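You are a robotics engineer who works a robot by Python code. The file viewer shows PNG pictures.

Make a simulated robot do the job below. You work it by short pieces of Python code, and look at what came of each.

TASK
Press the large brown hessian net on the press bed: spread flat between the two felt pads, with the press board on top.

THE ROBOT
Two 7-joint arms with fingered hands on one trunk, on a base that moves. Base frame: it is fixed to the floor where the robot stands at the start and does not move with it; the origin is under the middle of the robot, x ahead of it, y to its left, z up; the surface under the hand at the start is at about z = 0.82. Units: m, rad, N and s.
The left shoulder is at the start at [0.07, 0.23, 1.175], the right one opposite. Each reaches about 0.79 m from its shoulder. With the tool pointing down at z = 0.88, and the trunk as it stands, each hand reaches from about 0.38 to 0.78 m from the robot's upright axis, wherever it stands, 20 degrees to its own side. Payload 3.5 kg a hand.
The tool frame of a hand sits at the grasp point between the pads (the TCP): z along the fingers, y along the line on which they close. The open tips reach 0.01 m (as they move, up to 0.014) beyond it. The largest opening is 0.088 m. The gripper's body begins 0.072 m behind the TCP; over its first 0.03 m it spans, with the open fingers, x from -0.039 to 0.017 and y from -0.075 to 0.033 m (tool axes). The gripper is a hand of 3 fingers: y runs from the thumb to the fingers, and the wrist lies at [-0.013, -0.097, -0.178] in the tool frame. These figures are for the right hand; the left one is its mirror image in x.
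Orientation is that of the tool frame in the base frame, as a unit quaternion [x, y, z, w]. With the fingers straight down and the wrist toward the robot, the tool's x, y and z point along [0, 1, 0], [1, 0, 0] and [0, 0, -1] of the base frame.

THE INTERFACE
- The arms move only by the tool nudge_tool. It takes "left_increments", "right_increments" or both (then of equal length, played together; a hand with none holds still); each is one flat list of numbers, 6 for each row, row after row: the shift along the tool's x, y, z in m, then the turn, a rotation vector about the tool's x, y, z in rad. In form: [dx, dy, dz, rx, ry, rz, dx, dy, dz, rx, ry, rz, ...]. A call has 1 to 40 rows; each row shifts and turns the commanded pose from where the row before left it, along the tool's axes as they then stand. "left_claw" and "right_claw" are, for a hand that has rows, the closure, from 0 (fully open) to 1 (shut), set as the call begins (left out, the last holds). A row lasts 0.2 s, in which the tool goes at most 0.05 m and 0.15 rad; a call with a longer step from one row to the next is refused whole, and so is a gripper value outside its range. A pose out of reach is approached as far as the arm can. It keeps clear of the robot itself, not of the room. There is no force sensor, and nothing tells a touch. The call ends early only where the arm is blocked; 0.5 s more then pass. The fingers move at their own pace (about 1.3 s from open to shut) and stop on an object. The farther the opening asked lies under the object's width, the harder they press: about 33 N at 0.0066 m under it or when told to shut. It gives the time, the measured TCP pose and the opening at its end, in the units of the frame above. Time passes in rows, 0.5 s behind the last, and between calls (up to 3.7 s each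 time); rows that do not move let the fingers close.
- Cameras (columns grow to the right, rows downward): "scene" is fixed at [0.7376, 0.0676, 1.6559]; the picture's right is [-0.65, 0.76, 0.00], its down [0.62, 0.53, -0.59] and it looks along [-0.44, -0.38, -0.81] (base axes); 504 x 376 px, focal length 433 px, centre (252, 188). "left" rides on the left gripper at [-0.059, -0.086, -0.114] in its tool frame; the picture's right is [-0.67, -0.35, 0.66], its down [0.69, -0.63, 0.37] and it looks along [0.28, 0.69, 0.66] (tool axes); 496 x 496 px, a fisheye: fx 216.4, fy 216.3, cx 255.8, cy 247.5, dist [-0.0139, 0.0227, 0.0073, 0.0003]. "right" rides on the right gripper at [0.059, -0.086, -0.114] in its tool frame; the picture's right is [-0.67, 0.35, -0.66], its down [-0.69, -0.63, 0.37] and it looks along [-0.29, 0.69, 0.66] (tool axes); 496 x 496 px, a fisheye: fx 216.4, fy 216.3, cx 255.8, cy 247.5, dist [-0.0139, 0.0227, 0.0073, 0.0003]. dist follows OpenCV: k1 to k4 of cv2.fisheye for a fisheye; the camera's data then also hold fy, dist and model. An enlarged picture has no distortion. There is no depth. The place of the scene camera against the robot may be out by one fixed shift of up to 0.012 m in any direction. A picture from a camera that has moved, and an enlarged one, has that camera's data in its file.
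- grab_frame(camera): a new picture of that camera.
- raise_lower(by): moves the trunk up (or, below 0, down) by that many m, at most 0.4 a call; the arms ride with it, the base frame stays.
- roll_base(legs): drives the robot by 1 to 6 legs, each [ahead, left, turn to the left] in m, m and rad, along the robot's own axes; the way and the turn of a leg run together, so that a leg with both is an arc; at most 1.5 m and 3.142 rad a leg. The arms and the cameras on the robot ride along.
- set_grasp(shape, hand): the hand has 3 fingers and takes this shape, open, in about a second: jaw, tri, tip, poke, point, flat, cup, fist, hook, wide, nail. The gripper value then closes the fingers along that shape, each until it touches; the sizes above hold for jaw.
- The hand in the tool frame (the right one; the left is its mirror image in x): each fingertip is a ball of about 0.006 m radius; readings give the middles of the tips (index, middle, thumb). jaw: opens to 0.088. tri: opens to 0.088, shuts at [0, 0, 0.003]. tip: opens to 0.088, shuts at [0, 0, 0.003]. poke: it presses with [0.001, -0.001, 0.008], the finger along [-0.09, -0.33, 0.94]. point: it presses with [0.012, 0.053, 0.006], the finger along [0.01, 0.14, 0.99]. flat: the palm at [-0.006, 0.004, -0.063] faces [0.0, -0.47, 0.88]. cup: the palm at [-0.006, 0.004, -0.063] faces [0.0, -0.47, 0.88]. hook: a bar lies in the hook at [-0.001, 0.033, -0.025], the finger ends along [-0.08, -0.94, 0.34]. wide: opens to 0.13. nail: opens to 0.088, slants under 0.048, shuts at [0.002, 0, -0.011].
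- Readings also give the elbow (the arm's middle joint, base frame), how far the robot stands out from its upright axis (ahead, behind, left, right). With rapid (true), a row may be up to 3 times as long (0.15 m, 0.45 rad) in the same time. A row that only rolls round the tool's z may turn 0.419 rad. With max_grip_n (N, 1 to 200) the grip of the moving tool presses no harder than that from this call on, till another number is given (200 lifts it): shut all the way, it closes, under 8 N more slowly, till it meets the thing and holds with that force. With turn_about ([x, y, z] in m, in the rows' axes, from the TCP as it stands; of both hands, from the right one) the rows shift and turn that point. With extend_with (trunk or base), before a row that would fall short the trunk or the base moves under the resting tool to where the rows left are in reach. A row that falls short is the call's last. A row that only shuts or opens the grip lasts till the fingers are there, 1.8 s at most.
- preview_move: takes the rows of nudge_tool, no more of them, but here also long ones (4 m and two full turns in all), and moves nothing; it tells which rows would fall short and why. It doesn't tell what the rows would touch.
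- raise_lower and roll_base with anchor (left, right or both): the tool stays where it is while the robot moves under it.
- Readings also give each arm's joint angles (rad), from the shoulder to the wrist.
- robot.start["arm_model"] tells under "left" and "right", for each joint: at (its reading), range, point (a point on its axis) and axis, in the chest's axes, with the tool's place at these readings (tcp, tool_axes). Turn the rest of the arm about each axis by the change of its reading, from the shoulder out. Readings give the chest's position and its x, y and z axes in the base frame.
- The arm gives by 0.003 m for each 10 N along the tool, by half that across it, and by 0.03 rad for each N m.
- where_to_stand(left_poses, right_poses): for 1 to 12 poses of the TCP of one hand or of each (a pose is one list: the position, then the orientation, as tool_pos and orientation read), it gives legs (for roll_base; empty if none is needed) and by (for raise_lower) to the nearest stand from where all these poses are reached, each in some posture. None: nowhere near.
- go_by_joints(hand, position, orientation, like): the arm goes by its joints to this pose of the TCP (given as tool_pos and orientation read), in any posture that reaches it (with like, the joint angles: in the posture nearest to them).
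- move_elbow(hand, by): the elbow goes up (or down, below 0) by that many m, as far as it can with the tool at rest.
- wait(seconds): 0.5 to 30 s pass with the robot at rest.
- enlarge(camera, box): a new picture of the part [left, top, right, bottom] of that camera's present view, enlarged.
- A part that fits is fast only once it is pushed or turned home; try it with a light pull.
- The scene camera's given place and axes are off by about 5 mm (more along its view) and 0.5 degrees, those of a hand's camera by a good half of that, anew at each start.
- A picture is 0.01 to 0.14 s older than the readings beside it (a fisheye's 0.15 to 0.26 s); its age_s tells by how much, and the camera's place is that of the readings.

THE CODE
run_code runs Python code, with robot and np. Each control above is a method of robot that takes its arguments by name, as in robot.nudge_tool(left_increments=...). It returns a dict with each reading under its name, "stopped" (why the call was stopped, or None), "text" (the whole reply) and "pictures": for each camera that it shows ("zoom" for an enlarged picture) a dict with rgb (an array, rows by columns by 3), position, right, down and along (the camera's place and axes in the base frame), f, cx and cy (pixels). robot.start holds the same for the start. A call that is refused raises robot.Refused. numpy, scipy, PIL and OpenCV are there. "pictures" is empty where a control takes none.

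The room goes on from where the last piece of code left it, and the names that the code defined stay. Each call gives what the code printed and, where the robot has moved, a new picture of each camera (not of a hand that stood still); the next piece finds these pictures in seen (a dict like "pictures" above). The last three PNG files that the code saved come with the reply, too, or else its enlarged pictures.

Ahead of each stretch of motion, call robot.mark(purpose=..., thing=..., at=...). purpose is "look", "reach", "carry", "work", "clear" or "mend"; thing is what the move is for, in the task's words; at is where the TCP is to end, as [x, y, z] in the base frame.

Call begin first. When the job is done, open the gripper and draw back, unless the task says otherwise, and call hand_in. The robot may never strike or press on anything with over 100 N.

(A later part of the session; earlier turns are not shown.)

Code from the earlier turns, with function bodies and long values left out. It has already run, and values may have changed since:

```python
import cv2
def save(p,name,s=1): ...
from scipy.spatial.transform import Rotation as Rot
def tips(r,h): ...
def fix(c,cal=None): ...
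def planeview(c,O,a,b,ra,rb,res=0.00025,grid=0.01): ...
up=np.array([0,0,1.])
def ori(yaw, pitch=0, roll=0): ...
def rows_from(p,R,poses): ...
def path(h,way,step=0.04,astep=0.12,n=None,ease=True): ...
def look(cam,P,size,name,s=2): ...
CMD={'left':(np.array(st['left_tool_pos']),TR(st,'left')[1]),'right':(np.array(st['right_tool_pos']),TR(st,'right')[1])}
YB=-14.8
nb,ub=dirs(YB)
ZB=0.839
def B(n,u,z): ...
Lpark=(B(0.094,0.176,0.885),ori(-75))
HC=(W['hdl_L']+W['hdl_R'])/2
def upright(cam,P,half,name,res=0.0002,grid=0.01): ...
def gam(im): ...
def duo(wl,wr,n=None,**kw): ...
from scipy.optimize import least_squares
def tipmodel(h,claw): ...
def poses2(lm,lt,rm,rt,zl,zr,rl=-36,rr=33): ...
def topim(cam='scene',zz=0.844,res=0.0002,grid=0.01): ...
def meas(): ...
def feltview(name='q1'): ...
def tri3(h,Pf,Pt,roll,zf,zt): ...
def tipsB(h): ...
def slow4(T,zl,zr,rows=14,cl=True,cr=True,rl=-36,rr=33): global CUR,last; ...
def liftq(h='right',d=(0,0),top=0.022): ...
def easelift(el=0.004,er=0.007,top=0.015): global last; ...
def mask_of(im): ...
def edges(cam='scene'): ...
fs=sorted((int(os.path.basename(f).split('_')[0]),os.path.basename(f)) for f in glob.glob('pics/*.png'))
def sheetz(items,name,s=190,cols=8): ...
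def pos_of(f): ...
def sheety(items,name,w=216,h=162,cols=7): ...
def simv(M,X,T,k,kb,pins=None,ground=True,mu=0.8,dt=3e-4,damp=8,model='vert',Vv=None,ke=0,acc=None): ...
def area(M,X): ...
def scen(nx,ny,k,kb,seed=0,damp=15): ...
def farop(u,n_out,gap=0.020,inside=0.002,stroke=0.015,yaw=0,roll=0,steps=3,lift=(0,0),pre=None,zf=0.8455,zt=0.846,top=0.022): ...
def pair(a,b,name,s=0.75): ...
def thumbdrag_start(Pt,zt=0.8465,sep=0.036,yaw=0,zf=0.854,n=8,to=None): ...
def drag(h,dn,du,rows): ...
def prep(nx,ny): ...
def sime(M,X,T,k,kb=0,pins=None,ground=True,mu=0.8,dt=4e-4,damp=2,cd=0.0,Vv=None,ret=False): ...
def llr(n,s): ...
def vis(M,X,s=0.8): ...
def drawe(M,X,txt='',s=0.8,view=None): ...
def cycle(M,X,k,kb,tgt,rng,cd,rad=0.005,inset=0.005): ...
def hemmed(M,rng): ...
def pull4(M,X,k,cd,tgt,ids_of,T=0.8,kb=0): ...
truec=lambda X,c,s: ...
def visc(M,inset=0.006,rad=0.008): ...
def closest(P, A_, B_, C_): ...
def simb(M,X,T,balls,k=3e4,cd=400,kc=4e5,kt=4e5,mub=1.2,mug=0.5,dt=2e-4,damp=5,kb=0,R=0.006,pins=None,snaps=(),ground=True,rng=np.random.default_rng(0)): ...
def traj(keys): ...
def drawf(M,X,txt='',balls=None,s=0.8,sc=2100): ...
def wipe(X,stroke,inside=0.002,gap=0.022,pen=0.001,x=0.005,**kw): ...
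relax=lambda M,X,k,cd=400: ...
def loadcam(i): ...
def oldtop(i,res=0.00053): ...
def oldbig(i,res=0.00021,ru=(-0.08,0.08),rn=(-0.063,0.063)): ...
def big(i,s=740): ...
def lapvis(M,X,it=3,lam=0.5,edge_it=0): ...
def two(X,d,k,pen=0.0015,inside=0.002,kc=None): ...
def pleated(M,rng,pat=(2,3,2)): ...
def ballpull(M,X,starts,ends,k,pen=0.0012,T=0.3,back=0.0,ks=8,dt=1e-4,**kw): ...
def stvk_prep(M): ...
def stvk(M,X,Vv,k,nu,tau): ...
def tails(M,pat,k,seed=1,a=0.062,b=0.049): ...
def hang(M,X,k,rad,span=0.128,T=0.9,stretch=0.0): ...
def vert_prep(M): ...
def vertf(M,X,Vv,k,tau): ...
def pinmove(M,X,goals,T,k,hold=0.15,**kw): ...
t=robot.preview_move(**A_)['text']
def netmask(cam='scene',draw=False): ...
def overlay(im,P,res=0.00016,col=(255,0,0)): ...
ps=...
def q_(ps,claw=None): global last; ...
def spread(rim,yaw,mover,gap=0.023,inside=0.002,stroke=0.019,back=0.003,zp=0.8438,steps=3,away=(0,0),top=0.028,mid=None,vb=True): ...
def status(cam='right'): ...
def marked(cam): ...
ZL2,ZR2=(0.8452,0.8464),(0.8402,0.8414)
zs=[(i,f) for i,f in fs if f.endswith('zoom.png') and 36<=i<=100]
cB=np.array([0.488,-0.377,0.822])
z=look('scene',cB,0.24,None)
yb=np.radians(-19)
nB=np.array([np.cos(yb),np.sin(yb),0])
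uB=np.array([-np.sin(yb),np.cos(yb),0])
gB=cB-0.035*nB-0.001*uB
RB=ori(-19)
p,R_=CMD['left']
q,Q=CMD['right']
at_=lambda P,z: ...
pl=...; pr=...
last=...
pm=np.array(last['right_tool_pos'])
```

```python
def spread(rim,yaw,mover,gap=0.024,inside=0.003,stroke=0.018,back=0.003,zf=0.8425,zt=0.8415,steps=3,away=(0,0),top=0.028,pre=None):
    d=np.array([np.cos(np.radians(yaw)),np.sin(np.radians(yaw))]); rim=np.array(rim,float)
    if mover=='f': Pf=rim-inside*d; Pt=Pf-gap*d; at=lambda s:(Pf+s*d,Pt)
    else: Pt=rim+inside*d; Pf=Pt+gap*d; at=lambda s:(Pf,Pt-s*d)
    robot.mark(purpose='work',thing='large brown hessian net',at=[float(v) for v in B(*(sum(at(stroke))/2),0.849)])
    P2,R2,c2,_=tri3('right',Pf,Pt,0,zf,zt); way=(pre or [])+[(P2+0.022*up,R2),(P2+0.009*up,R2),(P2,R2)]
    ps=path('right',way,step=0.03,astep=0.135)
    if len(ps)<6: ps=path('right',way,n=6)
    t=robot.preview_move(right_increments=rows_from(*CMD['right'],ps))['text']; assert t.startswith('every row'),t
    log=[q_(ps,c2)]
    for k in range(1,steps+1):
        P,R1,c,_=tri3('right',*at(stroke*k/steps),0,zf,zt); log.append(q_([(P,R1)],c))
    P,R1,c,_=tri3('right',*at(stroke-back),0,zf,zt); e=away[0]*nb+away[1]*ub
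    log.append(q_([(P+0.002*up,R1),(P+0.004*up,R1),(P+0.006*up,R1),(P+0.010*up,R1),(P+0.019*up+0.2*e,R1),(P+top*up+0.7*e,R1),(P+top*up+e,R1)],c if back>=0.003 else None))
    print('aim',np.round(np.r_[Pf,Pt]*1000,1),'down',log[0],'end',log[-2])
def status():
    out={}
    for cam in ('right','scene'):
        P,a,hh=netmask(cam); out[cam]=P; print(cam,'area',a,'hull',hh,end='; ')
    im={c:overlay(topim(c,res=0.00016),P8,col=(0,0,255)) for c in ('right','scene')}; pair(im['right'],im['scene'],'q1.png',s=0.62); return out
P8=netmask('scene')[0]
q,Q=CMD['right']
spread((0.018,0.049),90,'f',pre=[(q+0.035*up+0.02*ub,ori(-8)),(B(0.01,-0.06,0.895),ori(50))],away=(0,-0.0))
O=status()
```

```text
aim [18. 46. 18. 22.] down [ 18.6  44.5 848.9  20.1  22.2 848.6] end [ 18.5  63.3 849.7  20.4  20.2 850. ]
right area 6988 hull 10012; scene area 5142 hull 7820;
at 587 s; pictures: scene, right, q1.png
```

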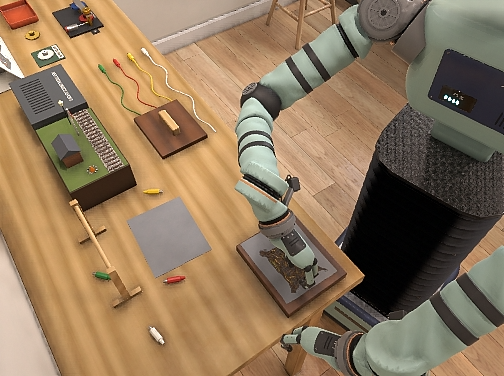

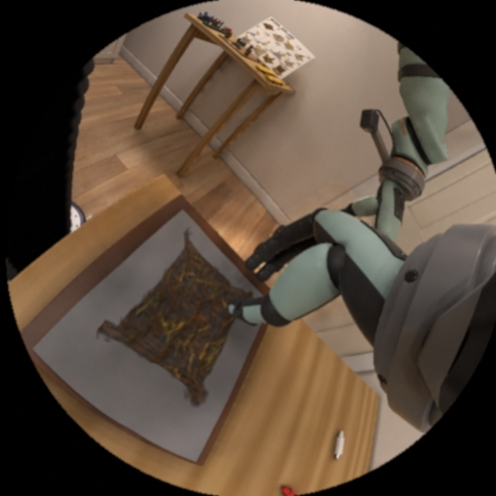

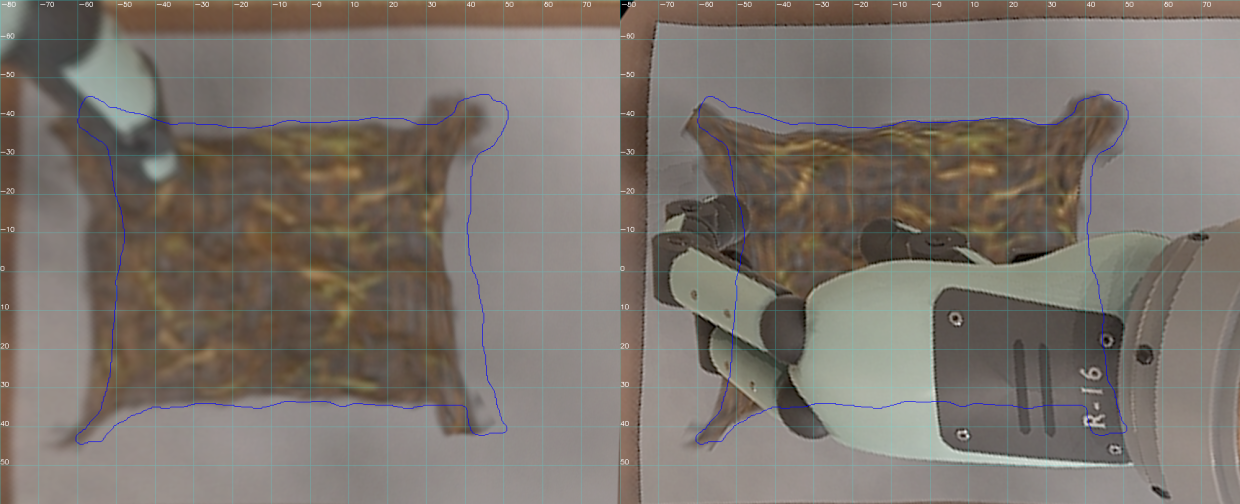

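```python
def spread_in(rim,yaw,mover,gap=0.024,inside=0.003,stroke=0.018,zf=0.8425,zt=0.8415,steps=3,pre=None):
    global AT
    d=np.array([np.cos(np.radians(yaw)),np.sin(np.radians(yaw))]); rim=np.array(rim,float)
    if mover=='f': Pf=rim-inside*d; Pt=Pf-gap*d; at=lambda s:(Pf+s*d,Pt)
    else: Pt=rim+inside*d; Pf=Pt+gap*d; at=lambda s:(Pf,Pt-s*d)
    robot.mark(purpose='work',thing='large brown hessian net',at=[float(v) for v in B(*(sum(at(stroke))/2),0.849)])
    P2,R2,c2,_=tri3('right',Pf,Pt,0,zf,zt); way=(pre or [])+[(P2+0.022*up,R2),(P2+0.010*up,R2),(P2,R2)]
    ps=path('right',way,step=0.03,astep=0.135)
    if len(ps)<6: ps=path('right',way,n=6)
    t=robot.preview_move(right_increments=rows_from(*CMD['right'],ps))['text']; assert t.startswith('every row'),t
    print('aim',np.round(np.r_[Pf,Pt]*1000,1),'down',q_(ps,c2)); AT=(at,stroke,zf,zt)
    for k in range(1,steps+1):
        P,R1,c,_=tri3('right',*at(stroke*k/steps),0,zf,zt); r=q_([(P,R1)],c)
    print('end',r)
def spread_out(back=0.003,away=(0,0),top=0.028):
    at,stroke,zf,zt=AT; P,R1,c,_=tri3('right',*at(stroke-back),0,zf,zt); e=away[0]*nb+away[1]*ub
    q_([(P+0.002*up,R1),(P+0.004*up,R1),(P+0.007*up,R1),(P+0.011*up,R1),(P+0.019*up+0.2*e,R1),(P+top*up+0.7*e,R1),(P+top*up+e,R1)],c if back>=0.003 else None)
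i0=topim('right',res=0.00016)
spread_in((-0.012,0.055),90,'f',gap=0.026,inside=0.005,stroke=0.020,zf=0.8405,zt=0.8395)
i1=topim('right',res=0.00016)
spread_out(away=(0.02,0.0))
i2=topim('right',res=0.00016); print(netmask('right')[1:])
save(cv2.resize(np.hstack([overlay(i,P8,col=(0,0,255)) for i in (i0,i1,i2)]),None,fx=0.5,fy=0.5,interpolation=cv2.INTER_AREA),'q1.png')
```

```text
aim [-12.  50. -12.  24.] down [-11.6  48.3 849.5 -12.6  24.7 849.9]
end [-13.3  72.3 850.1 -12.1  23.2 849.1]
(6800, 9672)
at 593 s; pictures: scene, right, q1.png
```

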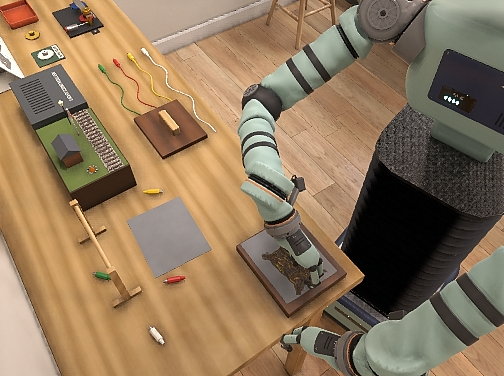

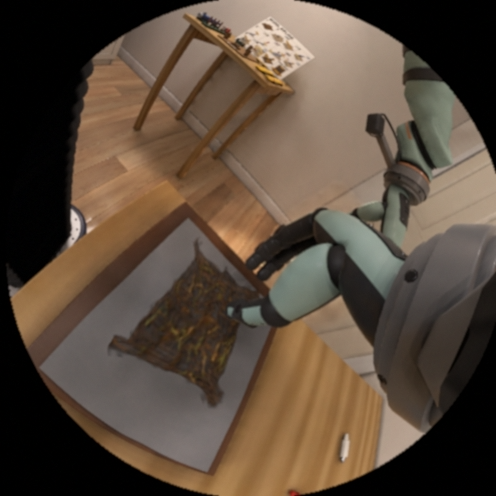

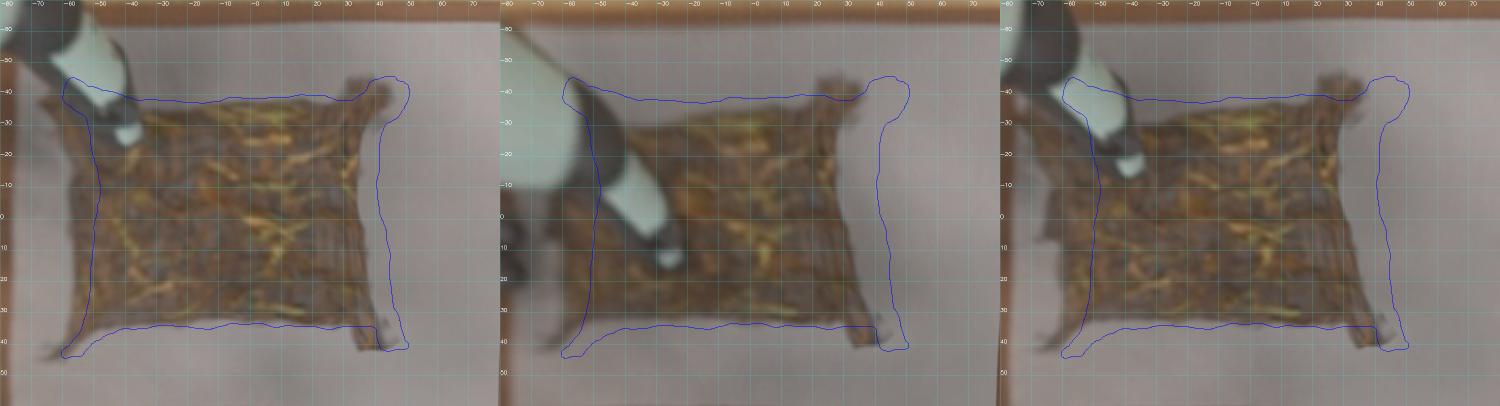

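```python
P=netmask('right')[0]
for s in ((1,1),(-1,1),(1,-1),(-1,-1)): print(s,np.round(P[(P@np.array(s)).argmax()],4))
z=look('right',B(0,0.01,ZB),0.26,None); a=gam(planeview(fix(z),B(0,0,0.843),-ub,-nb,(-0.1,0.1),(-0.08,0.08),res=0.00027,grid=0.01))
z=look('scene',B(0,0.01,ZB),0.24,None); b=gam(planeview(fix(z),B(0,0,0.843),-ub,-nb,(-0.1,0.1),(-0.08,0.08),res=0.00027,grid=0.01)); save(np.hstack([a,b]),'q1.png')
im=upright('left',B(0,0.02,0.844),0.075,'q2',res=0.00022)
```

```text
(1, 1) [0.0435 0.073 ]
(-1, 1) [-0.0422  0.0685]
(1, -1) [ 0.0435 -0.0358]
(-1, -1) [-0.04  -0.042]
at 593 s; pictures: q1.png, q2.png
```

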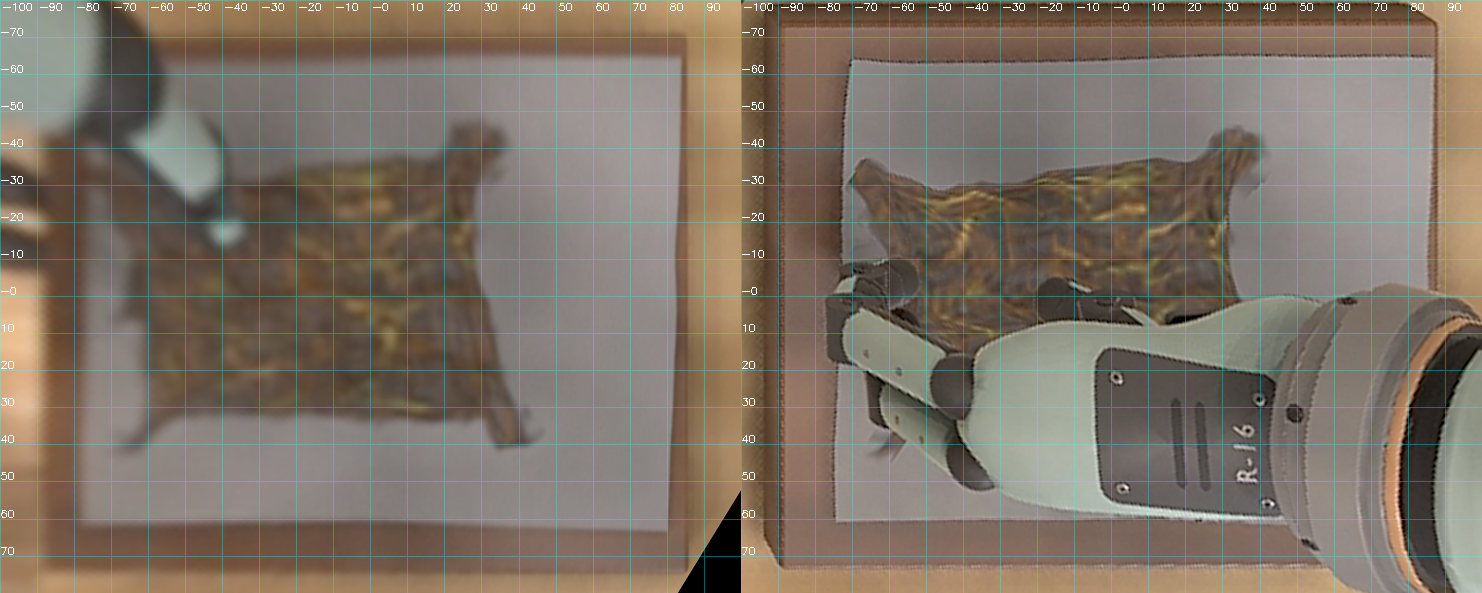

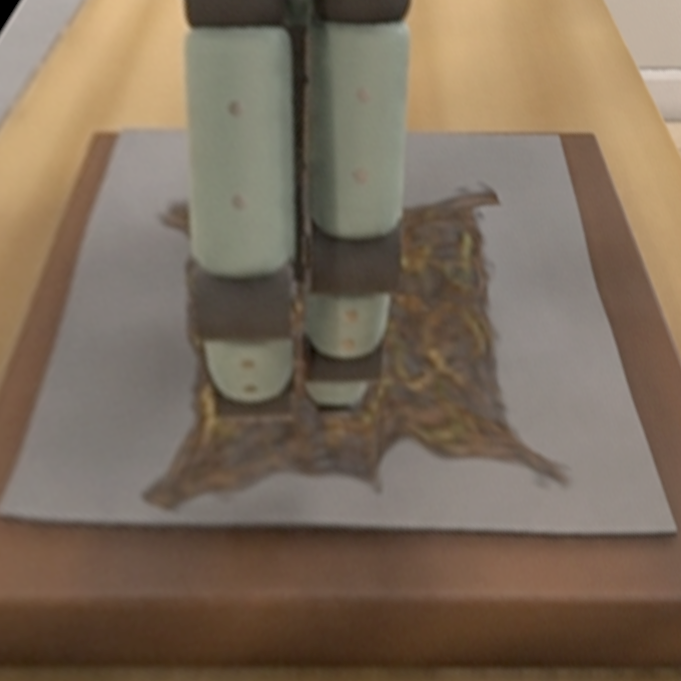

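```python
Pf,Pt=np.array([-0.019,0.0685]),np.array([-0.003,-0.013]); d=(Pf-Pt)/np.linalg.norm(Pf-Pt); zf,zt=0.8425,0.8440
robot.mark(purpose='mend',thing='large brown hessian net',at=[float(v) for v in B(-0.01,0.02,0.85)])
P2,R2,c2,y=tri3('right',Pf,Pt,0,zf,zt); print(y,c2)
ps=path('right',[(P2+0.022*up,R2),(P2+0.010*up,R2),(P2,R2)],n=6); t=robot.preview_move(right_increments=rows_from(*CMD['right'],ps))['text']; assert t.startswith('every row'),t
print(q_(ps,c2)); at=lambda s:(Pf,Pt-s*d)
for s in (0.005,0.010,0.0145):
    P,R1,c,_=tri3('right',*at(s),0,zf,zt); print(q_([(P,R1)],c),c)
AT=(at,0.0145,zf,zt); spread_out(back=0.0,away=(0.0,-0.025),top=0.03)
z=look('right',B(0,0.01,ZB),0.26,None); a=gam(planeview(fix(z),B(0,0,0.843),-ub,-nb,(-0.1,0.1),(-0.08,0.08),res=0.00027,grid=0.01))
z=look('scene',B(0,0.01,ZB),0.24,None); b=gam(planeview(fix(z),B(0,0,0.843),-ub,-nb,(-0.1,0.1),(-0.08,0.08),res=0.00027,grid=0.01)); save(np.hstack([a,b]),'q1.png')
```

```text
(np.float64(-80.56731970825439), np.float64(2.6504152059455546)) 2.1336804102196902
Traceback (most recent call last):
  File "code299", line 4, in <module>
    ps=path('right',[(P2+0.022*up,R2),(P2+0.010*up,R2),(P2,R2)],n=6); t=robot.preview_move(right_increments=rows_from(*CMD['right'],ps))['text']; assert t.startswith('every row'),t
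                                                                                                                                                         ~~~~~~~~~~~~^^^^^^^^^^^^^
AssertionError: right hand would fall short: row 20, 21, 22, 23 (row 20: the arm would meet the robot's body; short by 0.001 m and 0.14 rad; another posture of the arm reaches the last pose; with extend_with the robot looks for a place from which the rows are in reach)
right fingertips at the last pose, as now bent (base frame): [[0.371, -0.128, 0.848], [0.357, -0.127, 0.848], [0.371, -0.085, 0.846]]
at 593 s; pictures: scene
```

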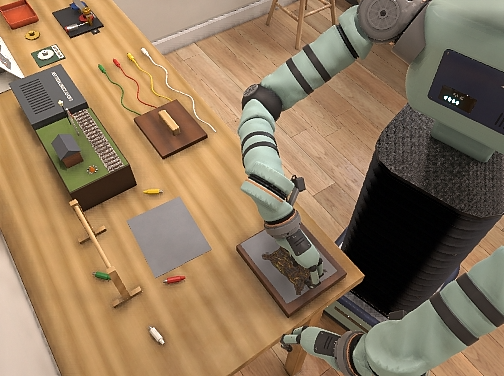

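```python
def tri3(h,Pf,Pt,roll,zf,zt):
    A,Bq=B(*Pf,zf),B(*Pt,zt); y0=YB+np.degrees(np.arctan2(Pf[1]-Pt[1],Pf[0]-Pt[0]))
    def f(x):
        t=tipmodel(h,x[5]); R=ori(x[3],x[4],roll)
        return np.r_[x[:3]+R@(t[0]+t[1])/2-A,x[:3]+R@t[2]-Bq]*1000
    x=least_squares(f,np.r_[(A+Bq)/2,y0,0,0.5]).x; assert -0.05<x[5]<1.02,x
    return x[:3],ori(x[3],x[4],roll),x[5],(x[3]-YB,x[4])
P2,R2,c2,y=tri3('right',Pf,Pt,0,zf,zt); print(y,c2)
ps=path('right',[(P2+0.022*up,R2),(P2+0.010*up,R2),(P2,R2)],n=6); t=robot.preview_move(right_increments=rows_from(*CMD['right'],ps))['text']; assert t.startswith('every row'),t
print(q_(ps,c2)); at=lambda s:(Pf,Pt-s*d)
for s in (0.005,0.010,0.0145):
    P,R1,c,_=tri3('right',*at(s),0,zf,zt); print(q_([(P,R1)],c),c)
AT=(at,0.0145,zf,zt); spread_out(back=0.0,away=(0.0,-0.025),top=0.03)
z=look('right',B(0,0.01,ZB),0.26,None); a=gam(planeview(fix(z),B(0,0,0.843),-ub,-nb,(-0.1,0.1),(-0.08,0.08),res=0.00027,grid=0.01))
z=look('scene',B(0,0.01,ZB),0.24,None); b=gam(planeview(fix(z),B(0,0,0.843),-ub,-nb,(-0.1,0.1),(-0.08,0.08),res=0.00027,grid=0.01)); save(np.hstack([a,b]),'q1.png')
```

```text
(np.float64(102.51339002931641), np.float64(-0.23907576705834288)) 0.19248378310472886
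[-18.7  69.1 848.4  -2.2 -12.9 848.9]
[-19.6  71.5 847.3  -2.1 -13.9 847.6] 0.13402780176870382
[-19.4  69.8 847.4  -2.  -26.  849.1] 0.07557314679196861
[-19.9  70.7 846.9  -0.2 -27.2 849.1] 0.022964922735497016
at 599 s; pictures: scene, right, q1.png
```

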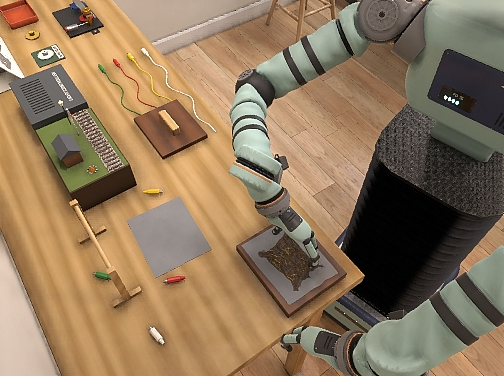

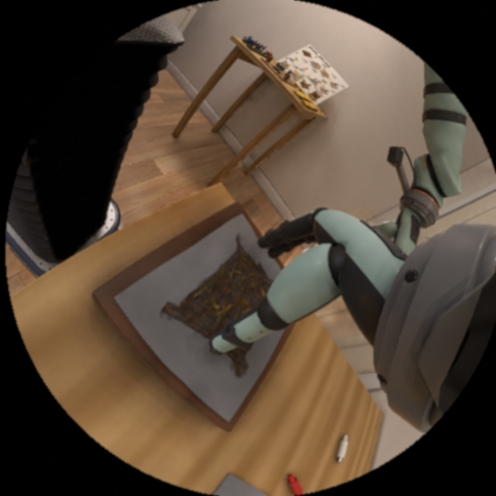

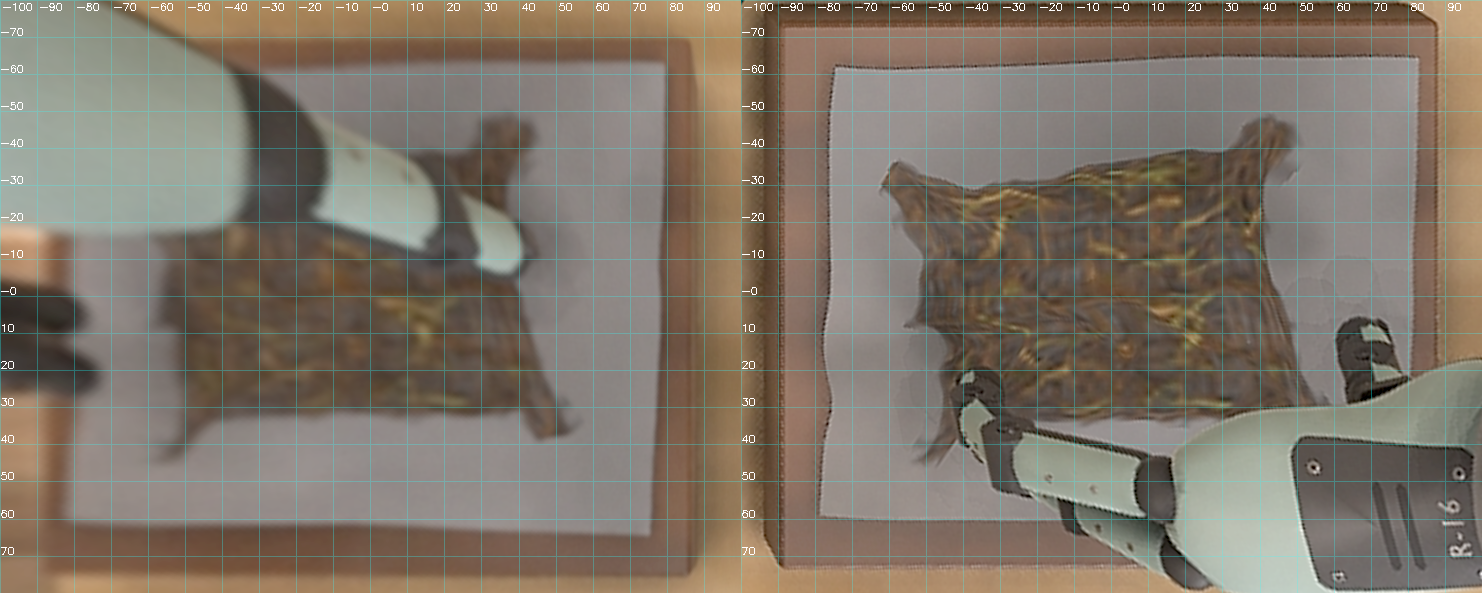

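```python
T_=dict(lm=(0.0315,0.0545),lt=(-0.0365,0.0455),rm=(0.043,-0.041),rt=(-0.0335,-0.047))
a_,b_,cl,cr=poses2(*[T_[k] for k in ('lm','lt','rm','rt')],(0.860,0.860),(0.855,0.855))
robot.mark(purpose='mend',thing='large brown hessian net',at=[float(v) for v in b_[0]])
q,Q=CMD['right']
pl,pr=duo([(a_[0]+0.025*up+0.04*ub,a_[1]),a_],[((q+b_[0])/2+0.018*up-0.01*ub,ori(YB+50,0,12)),(b_[0]+0.015*up,b_[1]),b_],astep=0.135); print(cl,cr,len(pl))
last=robot.nudge_tool(left_increments=rows_from(*CMD['left'],pl),right_increments=rows_from(*CMD['right'],pr),left_claw=float(cl),right_claw=float(cr),max_grip_n=1); CMD['left']=pl[-1]; CMD['right']=pr[-1]
print(last['stopped'],meas()); CUR={k:np.array(v) for k,v in T_.items()}
pair(marked('left'),marked('right'),'q1.png',s=0.7)
```

```text
dist [0.206 0.202 0.197 0.192 0.187 0.182 0.176 0.169 0.161 0.153 0.144 0.135
 0.121 0.1   0.09 ]
left hand would fall short: row 14, 15 (row 14: joint 5 at its end (1 is at the shoulder); short by 0.006 m and 0.0 rad; another posture of the arm reaches the last pose; with extend_with the robot looks for a place from which the rows are in reach)
Traceback (most recent call last):
  File "code301", line 5, in <module>
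    pl,pr=duo([(a_[0]+0.025*up+0.04*ub,a_[1]),a_],[((q+b_[0])/2+0.018*up-0.01*ub,ori(YB+50,0,12)),(b_[0]+0.015*up,b_[1]),b_],astep=0.135); print(cl,cr,len(pl))
          ~~~^^^^^^^^^^^^^^^^^^^^^^^^^^^^^^^^^^^^^^^^^^^^^^^^^^^^^^^^^^^^^^^^^^^^^^^^^^^^^^^^^^^^^^^^^^^^^^^^^^^^^^^^^^^^^^^^^^^^^^^^^^^^
  File "code70", line 7, in duo
    assert t.startswith('every row'); return pl,pr
           ~~~~~~~~~~~~^^^^^^^^^^^^^
AssertionError
at 599 s; pictures: scene
```

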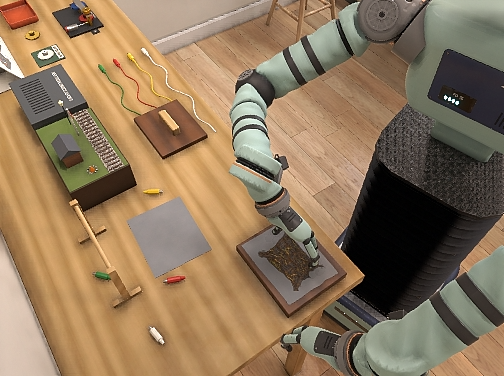

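```python
for rl in (-40,-44,-48):
    a_,b_,cl,cr=poses2(*[T_[k] for k in ('lm','lt','rm','rt')],(0.860,0.860),(0.855,0.855),rl=rl)
    a2,_,_,_=poses2(*[T_[k] for k in ('lm','lt','rm','rt')],ZL2,ZR2,rl=rl); a3,_,_,_=poses2((0.042,0.060),(-0.041,0.060),T_['rm'],T_['rt'],ZL2,ZR2,rl=rl)
    ps=path('left',[(a_[0]+0.025*up+0.04*ub,a_[1]),a_,a2,a3],n=20); print(rl,robot.preview_move(left_increments=rows_from(*CMD['left'],ps))['text'].split('\n')[0][:150])
    pts=np.array([[x,y,z] for x in (0.039,-0.017) for y in (-0.075,0.033) for z in (-0.072,-0.102)]+[[-0.059,-0.086,-0.114]]); print('  low',np.round((a2[0]+pts@a2[1].T)[:,2],3))
```

```text
-40 left hand would fall short: row 17 (row 17: joint 5 at its end (1 is at the shoulder); short by 0.007 m and 0.0 rad; another posture of the arm reache
  low [0.874 0.897 0.883 0.906 0.91  0.933 0.919 0.942 0.968]
-44 every row is in reach
  low [0.869 0.89  0.878 0.9   0.907 0.929 0.917 0.939 0.966]
-48 every row is in reach
  low [0.863 0.883 0.873 0.893 0.904 0.924 0.915 0.935 0.962]
at 599 s; pictures: scene
```

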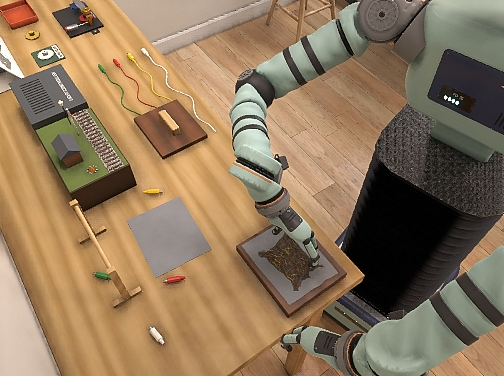

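```python
RL=-44
a_,b_,cl,cr=poses2(*[T_[k] for k in ('lm','lt','rm','rt')],(0.860,0.860),(0.855,0.855),rl=RL)
robot.mark(purpose='mend',thing='large brown hessian net',at=[float(v) for v in b_[0]])
pl,pr=duo([(a_[0]+0.025*up+0.04*ub,a_[1]),a_],[((q+b_[0])/2+0.018*up-0.01*ub,ori(YB+50,0,12)),(b_[0]+0.015*up,b_[1]),b_],astep=0.135); print(cl,cr,len(pl))
last=robot.nudge_tool(left_increments=rows_from(*CMD['left'],pl),right_increments=rows_from(*CMD['right'],pr),left_claw=float(cl),right_claw=float(cr),max_grip_n=1); CMD['left']=pl[-1]; CMD['right']=pr[-1]
print(last['stopped'],meas()); CUR={k:np.array(v) for k,v in T_.items()}
pair(marked('left'),marked('right'),'q1.png',s=0.7)
```

```text
dist [0.206 0.202 0.198 0.193 0.188 0.183 0.177 0.17  0.163 0.155 0.146 0.136
 0.123 0.101 0.091]
every row is in reach
0.3749315139726912 0.27882014323613447 15
None {'lm': array([0.0285, 0.0549, 0.8577]), 'lt': array([-0.0404,  0.0453,  0.8581]), 'rm': array([ 0.0413, -0.0399,  0.857 ]), 'rt': array([-0.0338, -0.0451,  0.8553])}
at 602 s; pictures: scene, right, left, q1.png
```

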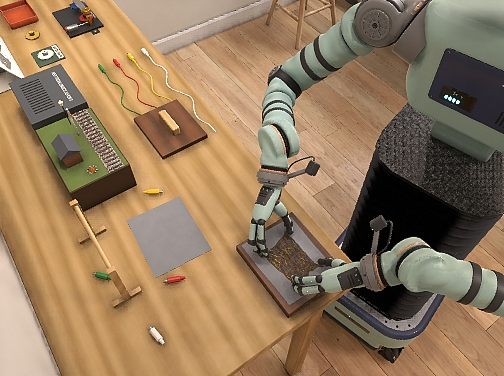

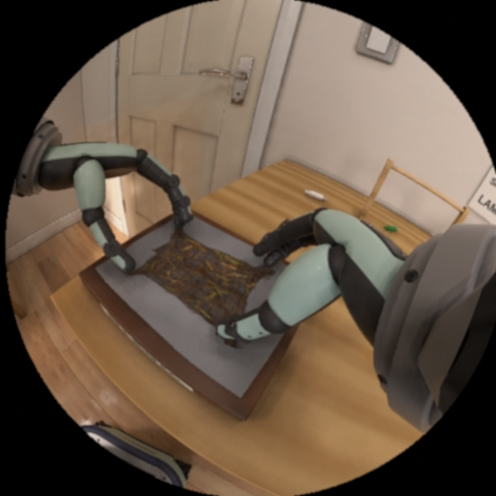

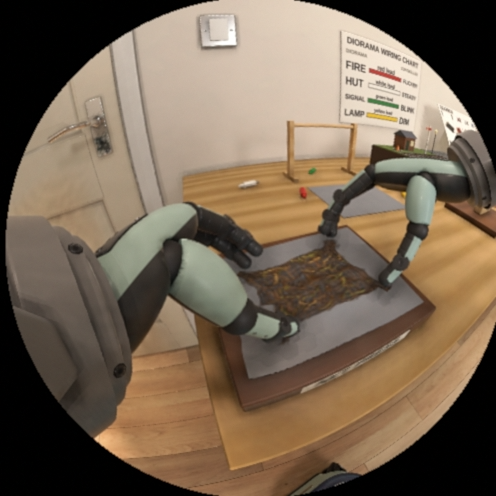

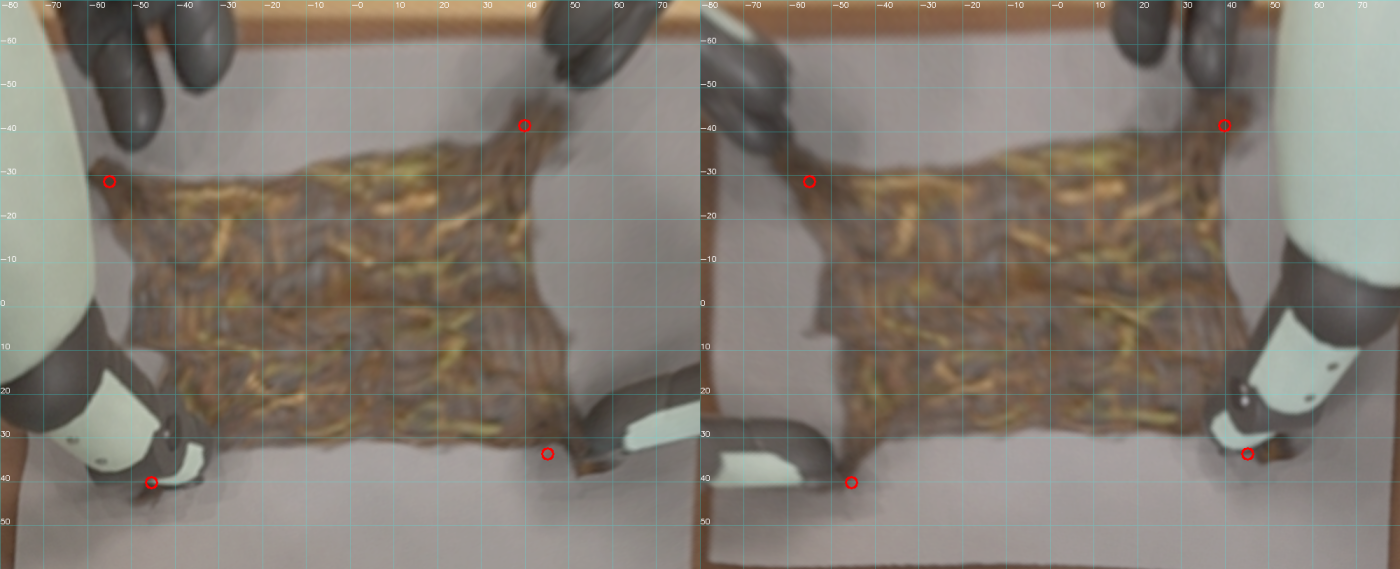

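```python
ZL3=(0.8428,0.8440)
robot.mark(purpose='work',thing='large brown hessian net',at=[float(v) for v in B(0.002,-0.056,0.85)])
T_=dict(lm=(0.033,0.055),lt=(-0.0336,0.0457),rm=(0.044,-0.044),rt=(-0.0327,-0.0514))
a_,b_,cl,cr=poses2(*[T_[k] for k in ('lm','lt','rm','rt')],ZL3,ZR2,rl=RL)
pl,pr=duo([(a_[0]+0.011*up,a_[1]),a_],[(b_[0]+0.012*up,b_[1]),b_],n=5)
last=robot.nudge_tool(left_increments=rows_from(*CMD['left'],pl),right_increments=rows_from(*CMD['right'],pr),left_claw=float(cl),right_claw=float(cr),max_grip_n=1); CMD['left']=pl[-1]; CMD['right']=pr[-1]; print(last['stopped'],meas())
slow4(dict(lm=(0.0385,0.057),lt=(-0.0345,0.051),rm=(0.044,-0.048),rt=(-0.036,-0.054)),ZL3,ZR2,rows=4,rl=-43)
slow4(dict(lm=(0.043,0.059),lt=(-0.0355,0.056),rm=(0.0435,-0.053),rt=(-0.0395,-0.057)),ZL3,ZR2,rows=4,rl=-42)
slow4(dict(lm=(0.0465,0.061),lt=(-0.0365,0.061),rm=(0.0435,-0.057),rt=(-0.0395,-0.060)),ZL3,ZR2,rows=4,rl=-41,cr=False)
feltview('q2'); pair(marked('left'),marked('right'),'q1.png',s=0.62)
```

```text
dist [0.092 0.094 0.094 0.094 0.094]
every row is in reach
None {'lm': array([0.0305, 0.0548, 0.8483]), 'lt': array([-0.0352,  0.0461,  0.8496]), 'rm': array([ 0.0441, -0.0445,  0.8472]), 'rt': array([-0.0328, -0.049 ,  0.8471])}
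None claws 0.32 0.238 {'lm': array([0.0345, 0.0554, 0.8465]), 'lt': array([-0.0392,  0.0476,  0.8475]), 'rm': array([ 0.0434, -0.046 ,  0.8483]), 'rt': array([-0.0349, -0.0504,  0.8479])}
far 0.1018 near 0.0981 left 0.0741 right 0.0784 diag 0.1266 0.1248
None claws 0.257 0.204 {'lm': array([0.0399, 0.0566, 0.8483]), 'lt': array([-0.0389,  0.053 ,  0.8485]), 'rm': array([ 0.0446, -0.0497,  0.8469]), 'rt': array([-0.0406, -0.0544,  0.8494])}
far 0.1063 near 0.1073 left 0.0789 right 0.0853 diag 0.1371 0.1323
None claws 0.205 0.204 {'lm': array([0.0444, 0.0598, 0.8477]), 'lt': array([-0.0431,  0.0579,  0.848 ]), 'rm': array([ 0.0421, -0.0532,  0.8492]), 'rt': array([-0.041 , -0.0563,  0.8486])}
far 0.1131 near 0.1142 left 0.0875 right 0.0831 diag 0.1441 0.14
at 608 s; pictures: scene, right, left, q2.png, q1.png
```

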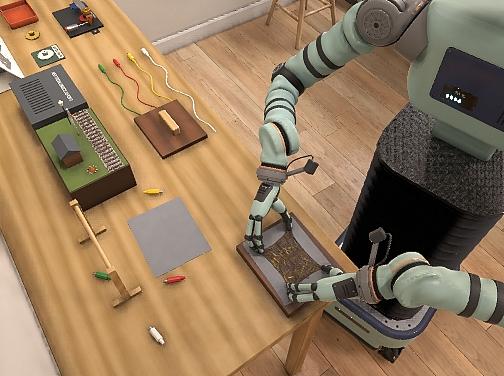

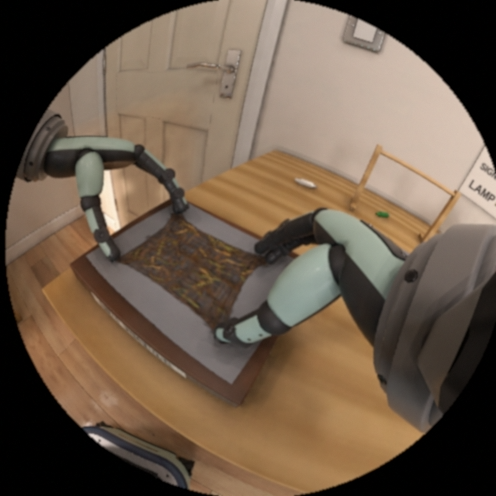

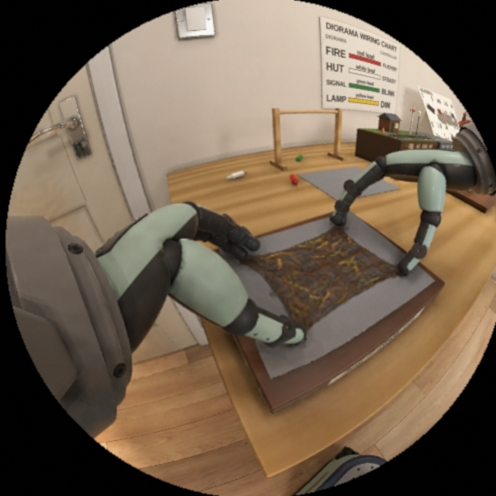

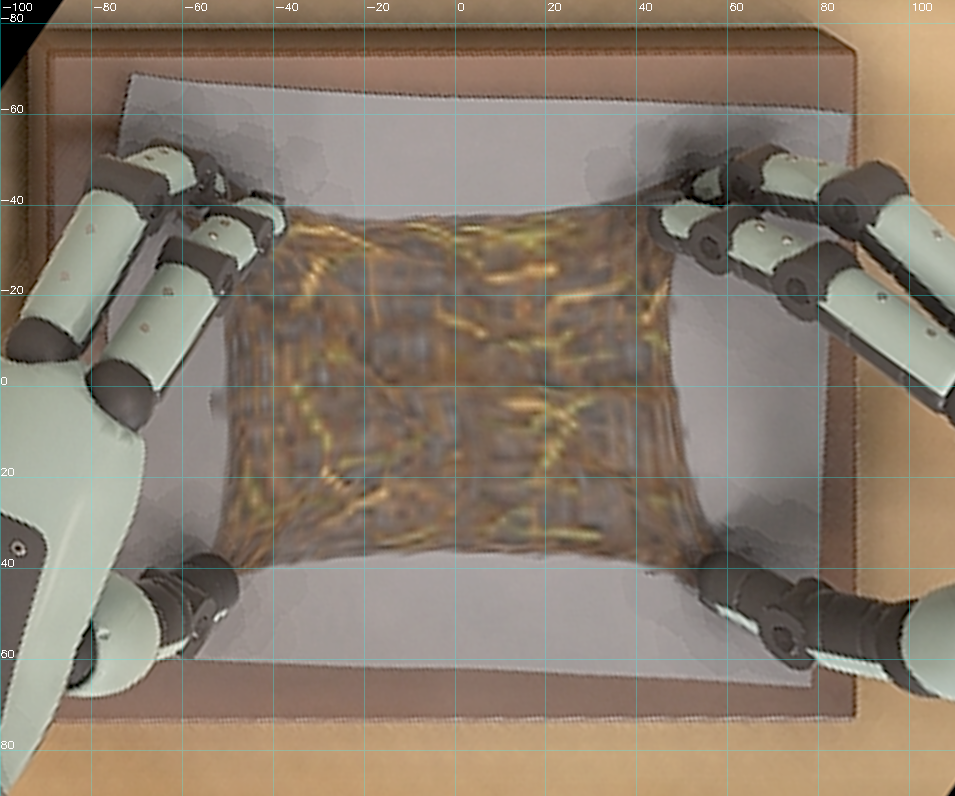

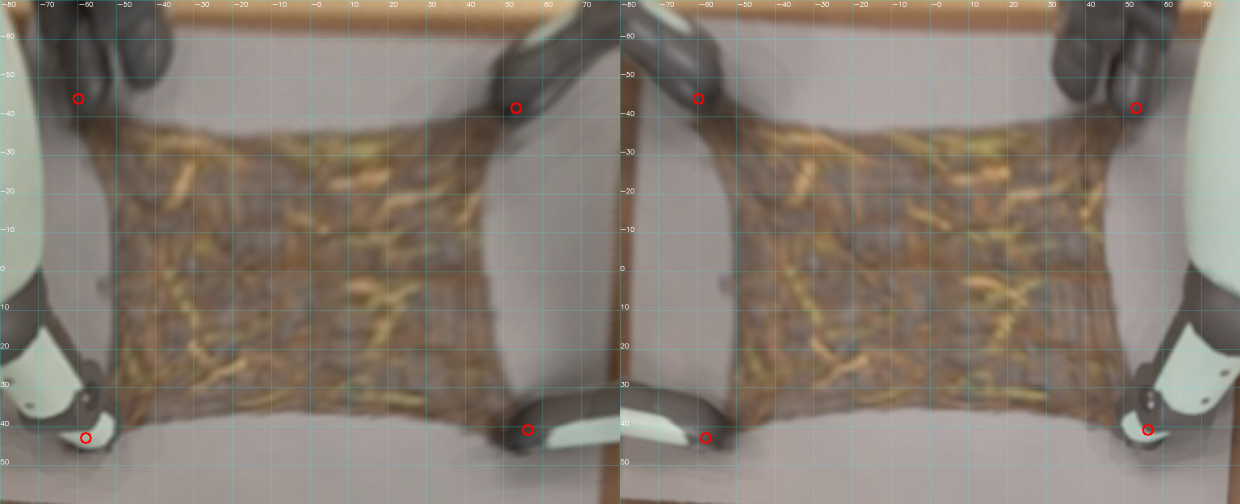

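```python
robot.mark(purpose='clear',thing='large brown hessian net',at=[float(v) for v in B(0.0,-0.06,0.88)])
p,R_=CMD['left']; q,Q=CMD['right']; e=-0.003*ub; f_=0.0045*ub
prof=[(0.4,0),(0.8,0.0005),(1,0.002),(1,0.004),(1,0.007),(1,0.012)]
pl=[(p+a*e+z*up,R_) for a,z in prof]; pr=[(q+a*f_+z*up,Q) for a,z in prof]
sv=dict(CMD); CMD['left']=pl[-1]; CMD['right']=pr[-1]
a,b=duo([(p+0.035*up+0.03*ub,R_),Lpark],[(q+0.025*up-0.004*ub,ori(YB,0,25)),(B(0.0,-0.072,0.885),ori(YB,0,5))]); CMD.update(sv)
last=robot.nudge_tool(left_increments=rows_from(*CMD['left'],pl+a),right_increments=rows_from(*CMD['right'],pr+b)); CMD['left']=a[-1]; CMD['right']=b[-1]; print(last['stopped'])
O=status()
```

```text
dist [0.127 0.151 0.166 0.179 0.192 0.204 0.216 0.226 0.237 0.246 0.255 0.262
 0.265]
every row is in reach
None
right area 7520 hull 10192; scene area 7662 hull 10416;
at 612 s; pictures: scene, right, left, q1.png
```

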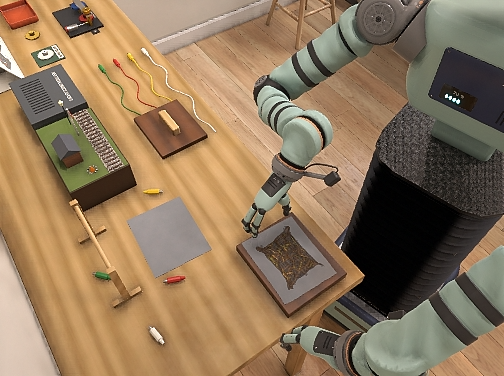

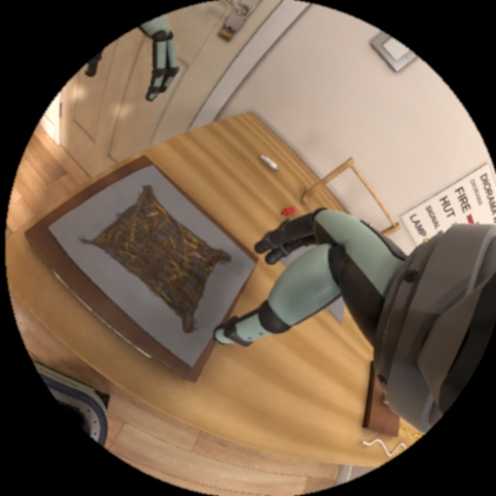

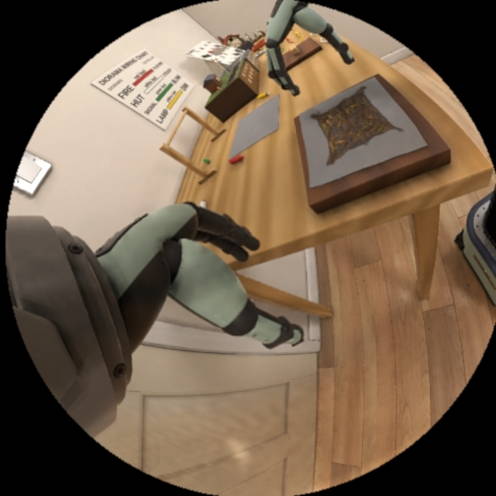

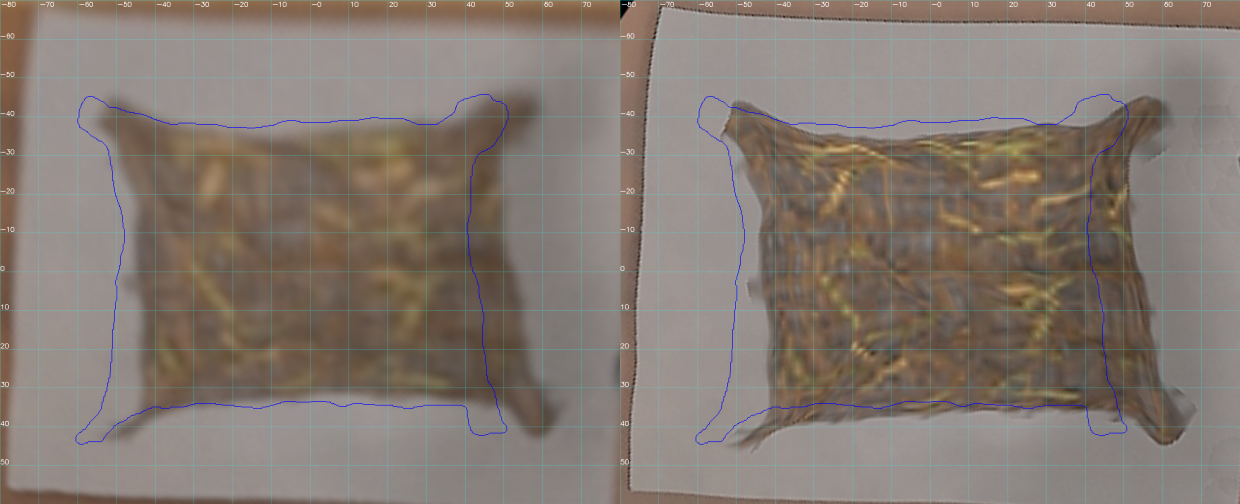

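```python
P8=O['scene']
def rimpt(P,side,c,w=0.007):
    ax={'far':0,'near':0,'left':1,'right':1}[side]; sg=1 if side in('far','left') else -1
    m=(np.abs(P[:,1-ax]-c)<w)&(sg*(P[:,ax]-P[:,ax].mean())>0.015); v=np.median(P[m,ax]); return (v,c) if ax==0 else (c,v)
r=rimpt(P8,'far',0.014); print(r)
spread_in(r,0,'f',gap=0.024,inside=0.004,stroke=0.019,zf=0.8435,zt=0.8398); spread_out(away=(0,-0.04))
O=status()
```

```text
(np.float64(0.034), 0.014)
aim [30. 14.  6. 14.] down [ 24.5  12.8 851.1   1.1  12.9 848.3]
end [ 47.   13.5 851.7   2.9  12.7 848.9]
right area 7655 hull 12540; scene area 7525 hull 10316;
at 618 s; pictures: scene, right, q1.png
```

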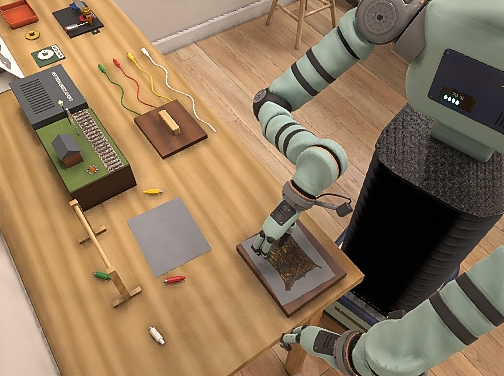

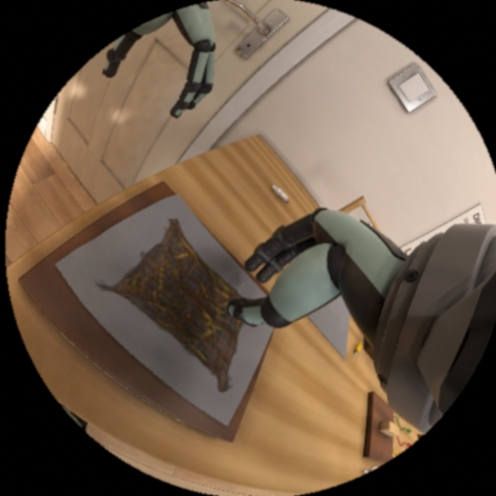

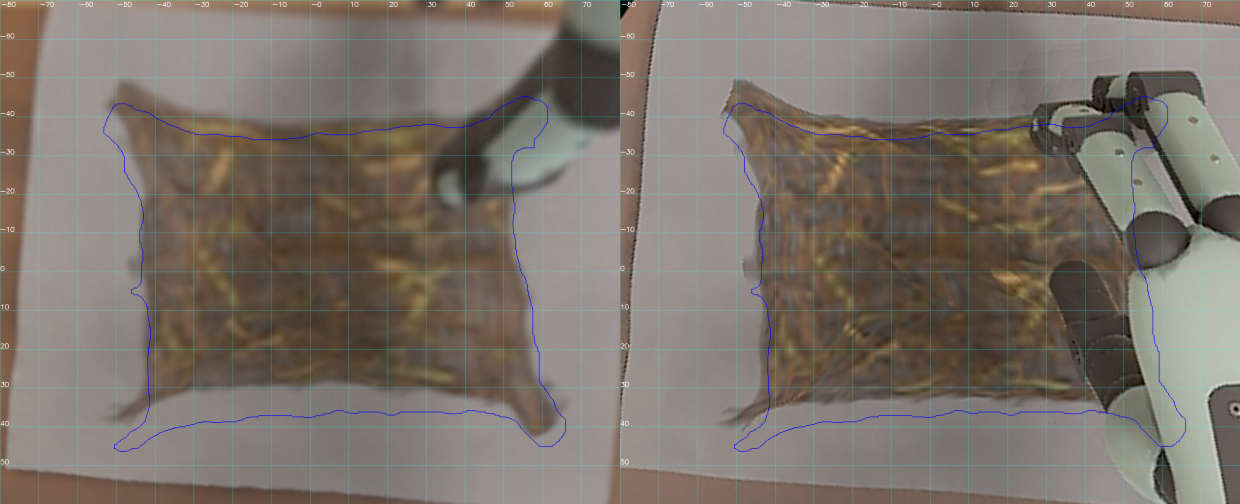

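```python
Pn=O['scene']; r=rimpt(Pn,'near',-0.022); print(r)
spread_in(r,0,'t',gap=0.024,inside=0.005,stroke=0.018,zf=0.8418,zt=0.8410); spread_out(away=(0.02,-0.035))
O=status()
```

```text
(np.float64(-0.03325), -0.022)
aim [ -4.2 -22.  -28.2 -22. ] down [ -6.6 -22.5 848.4 -28.7 -23.  849.7]
end [ -4.8 -21.6 847.2 -38.5 -21.6 848.9]
right area 6893 hull 9675; scene area 7341 hull 10054;
at 623 s; pictures: scene, right, q1.png
```

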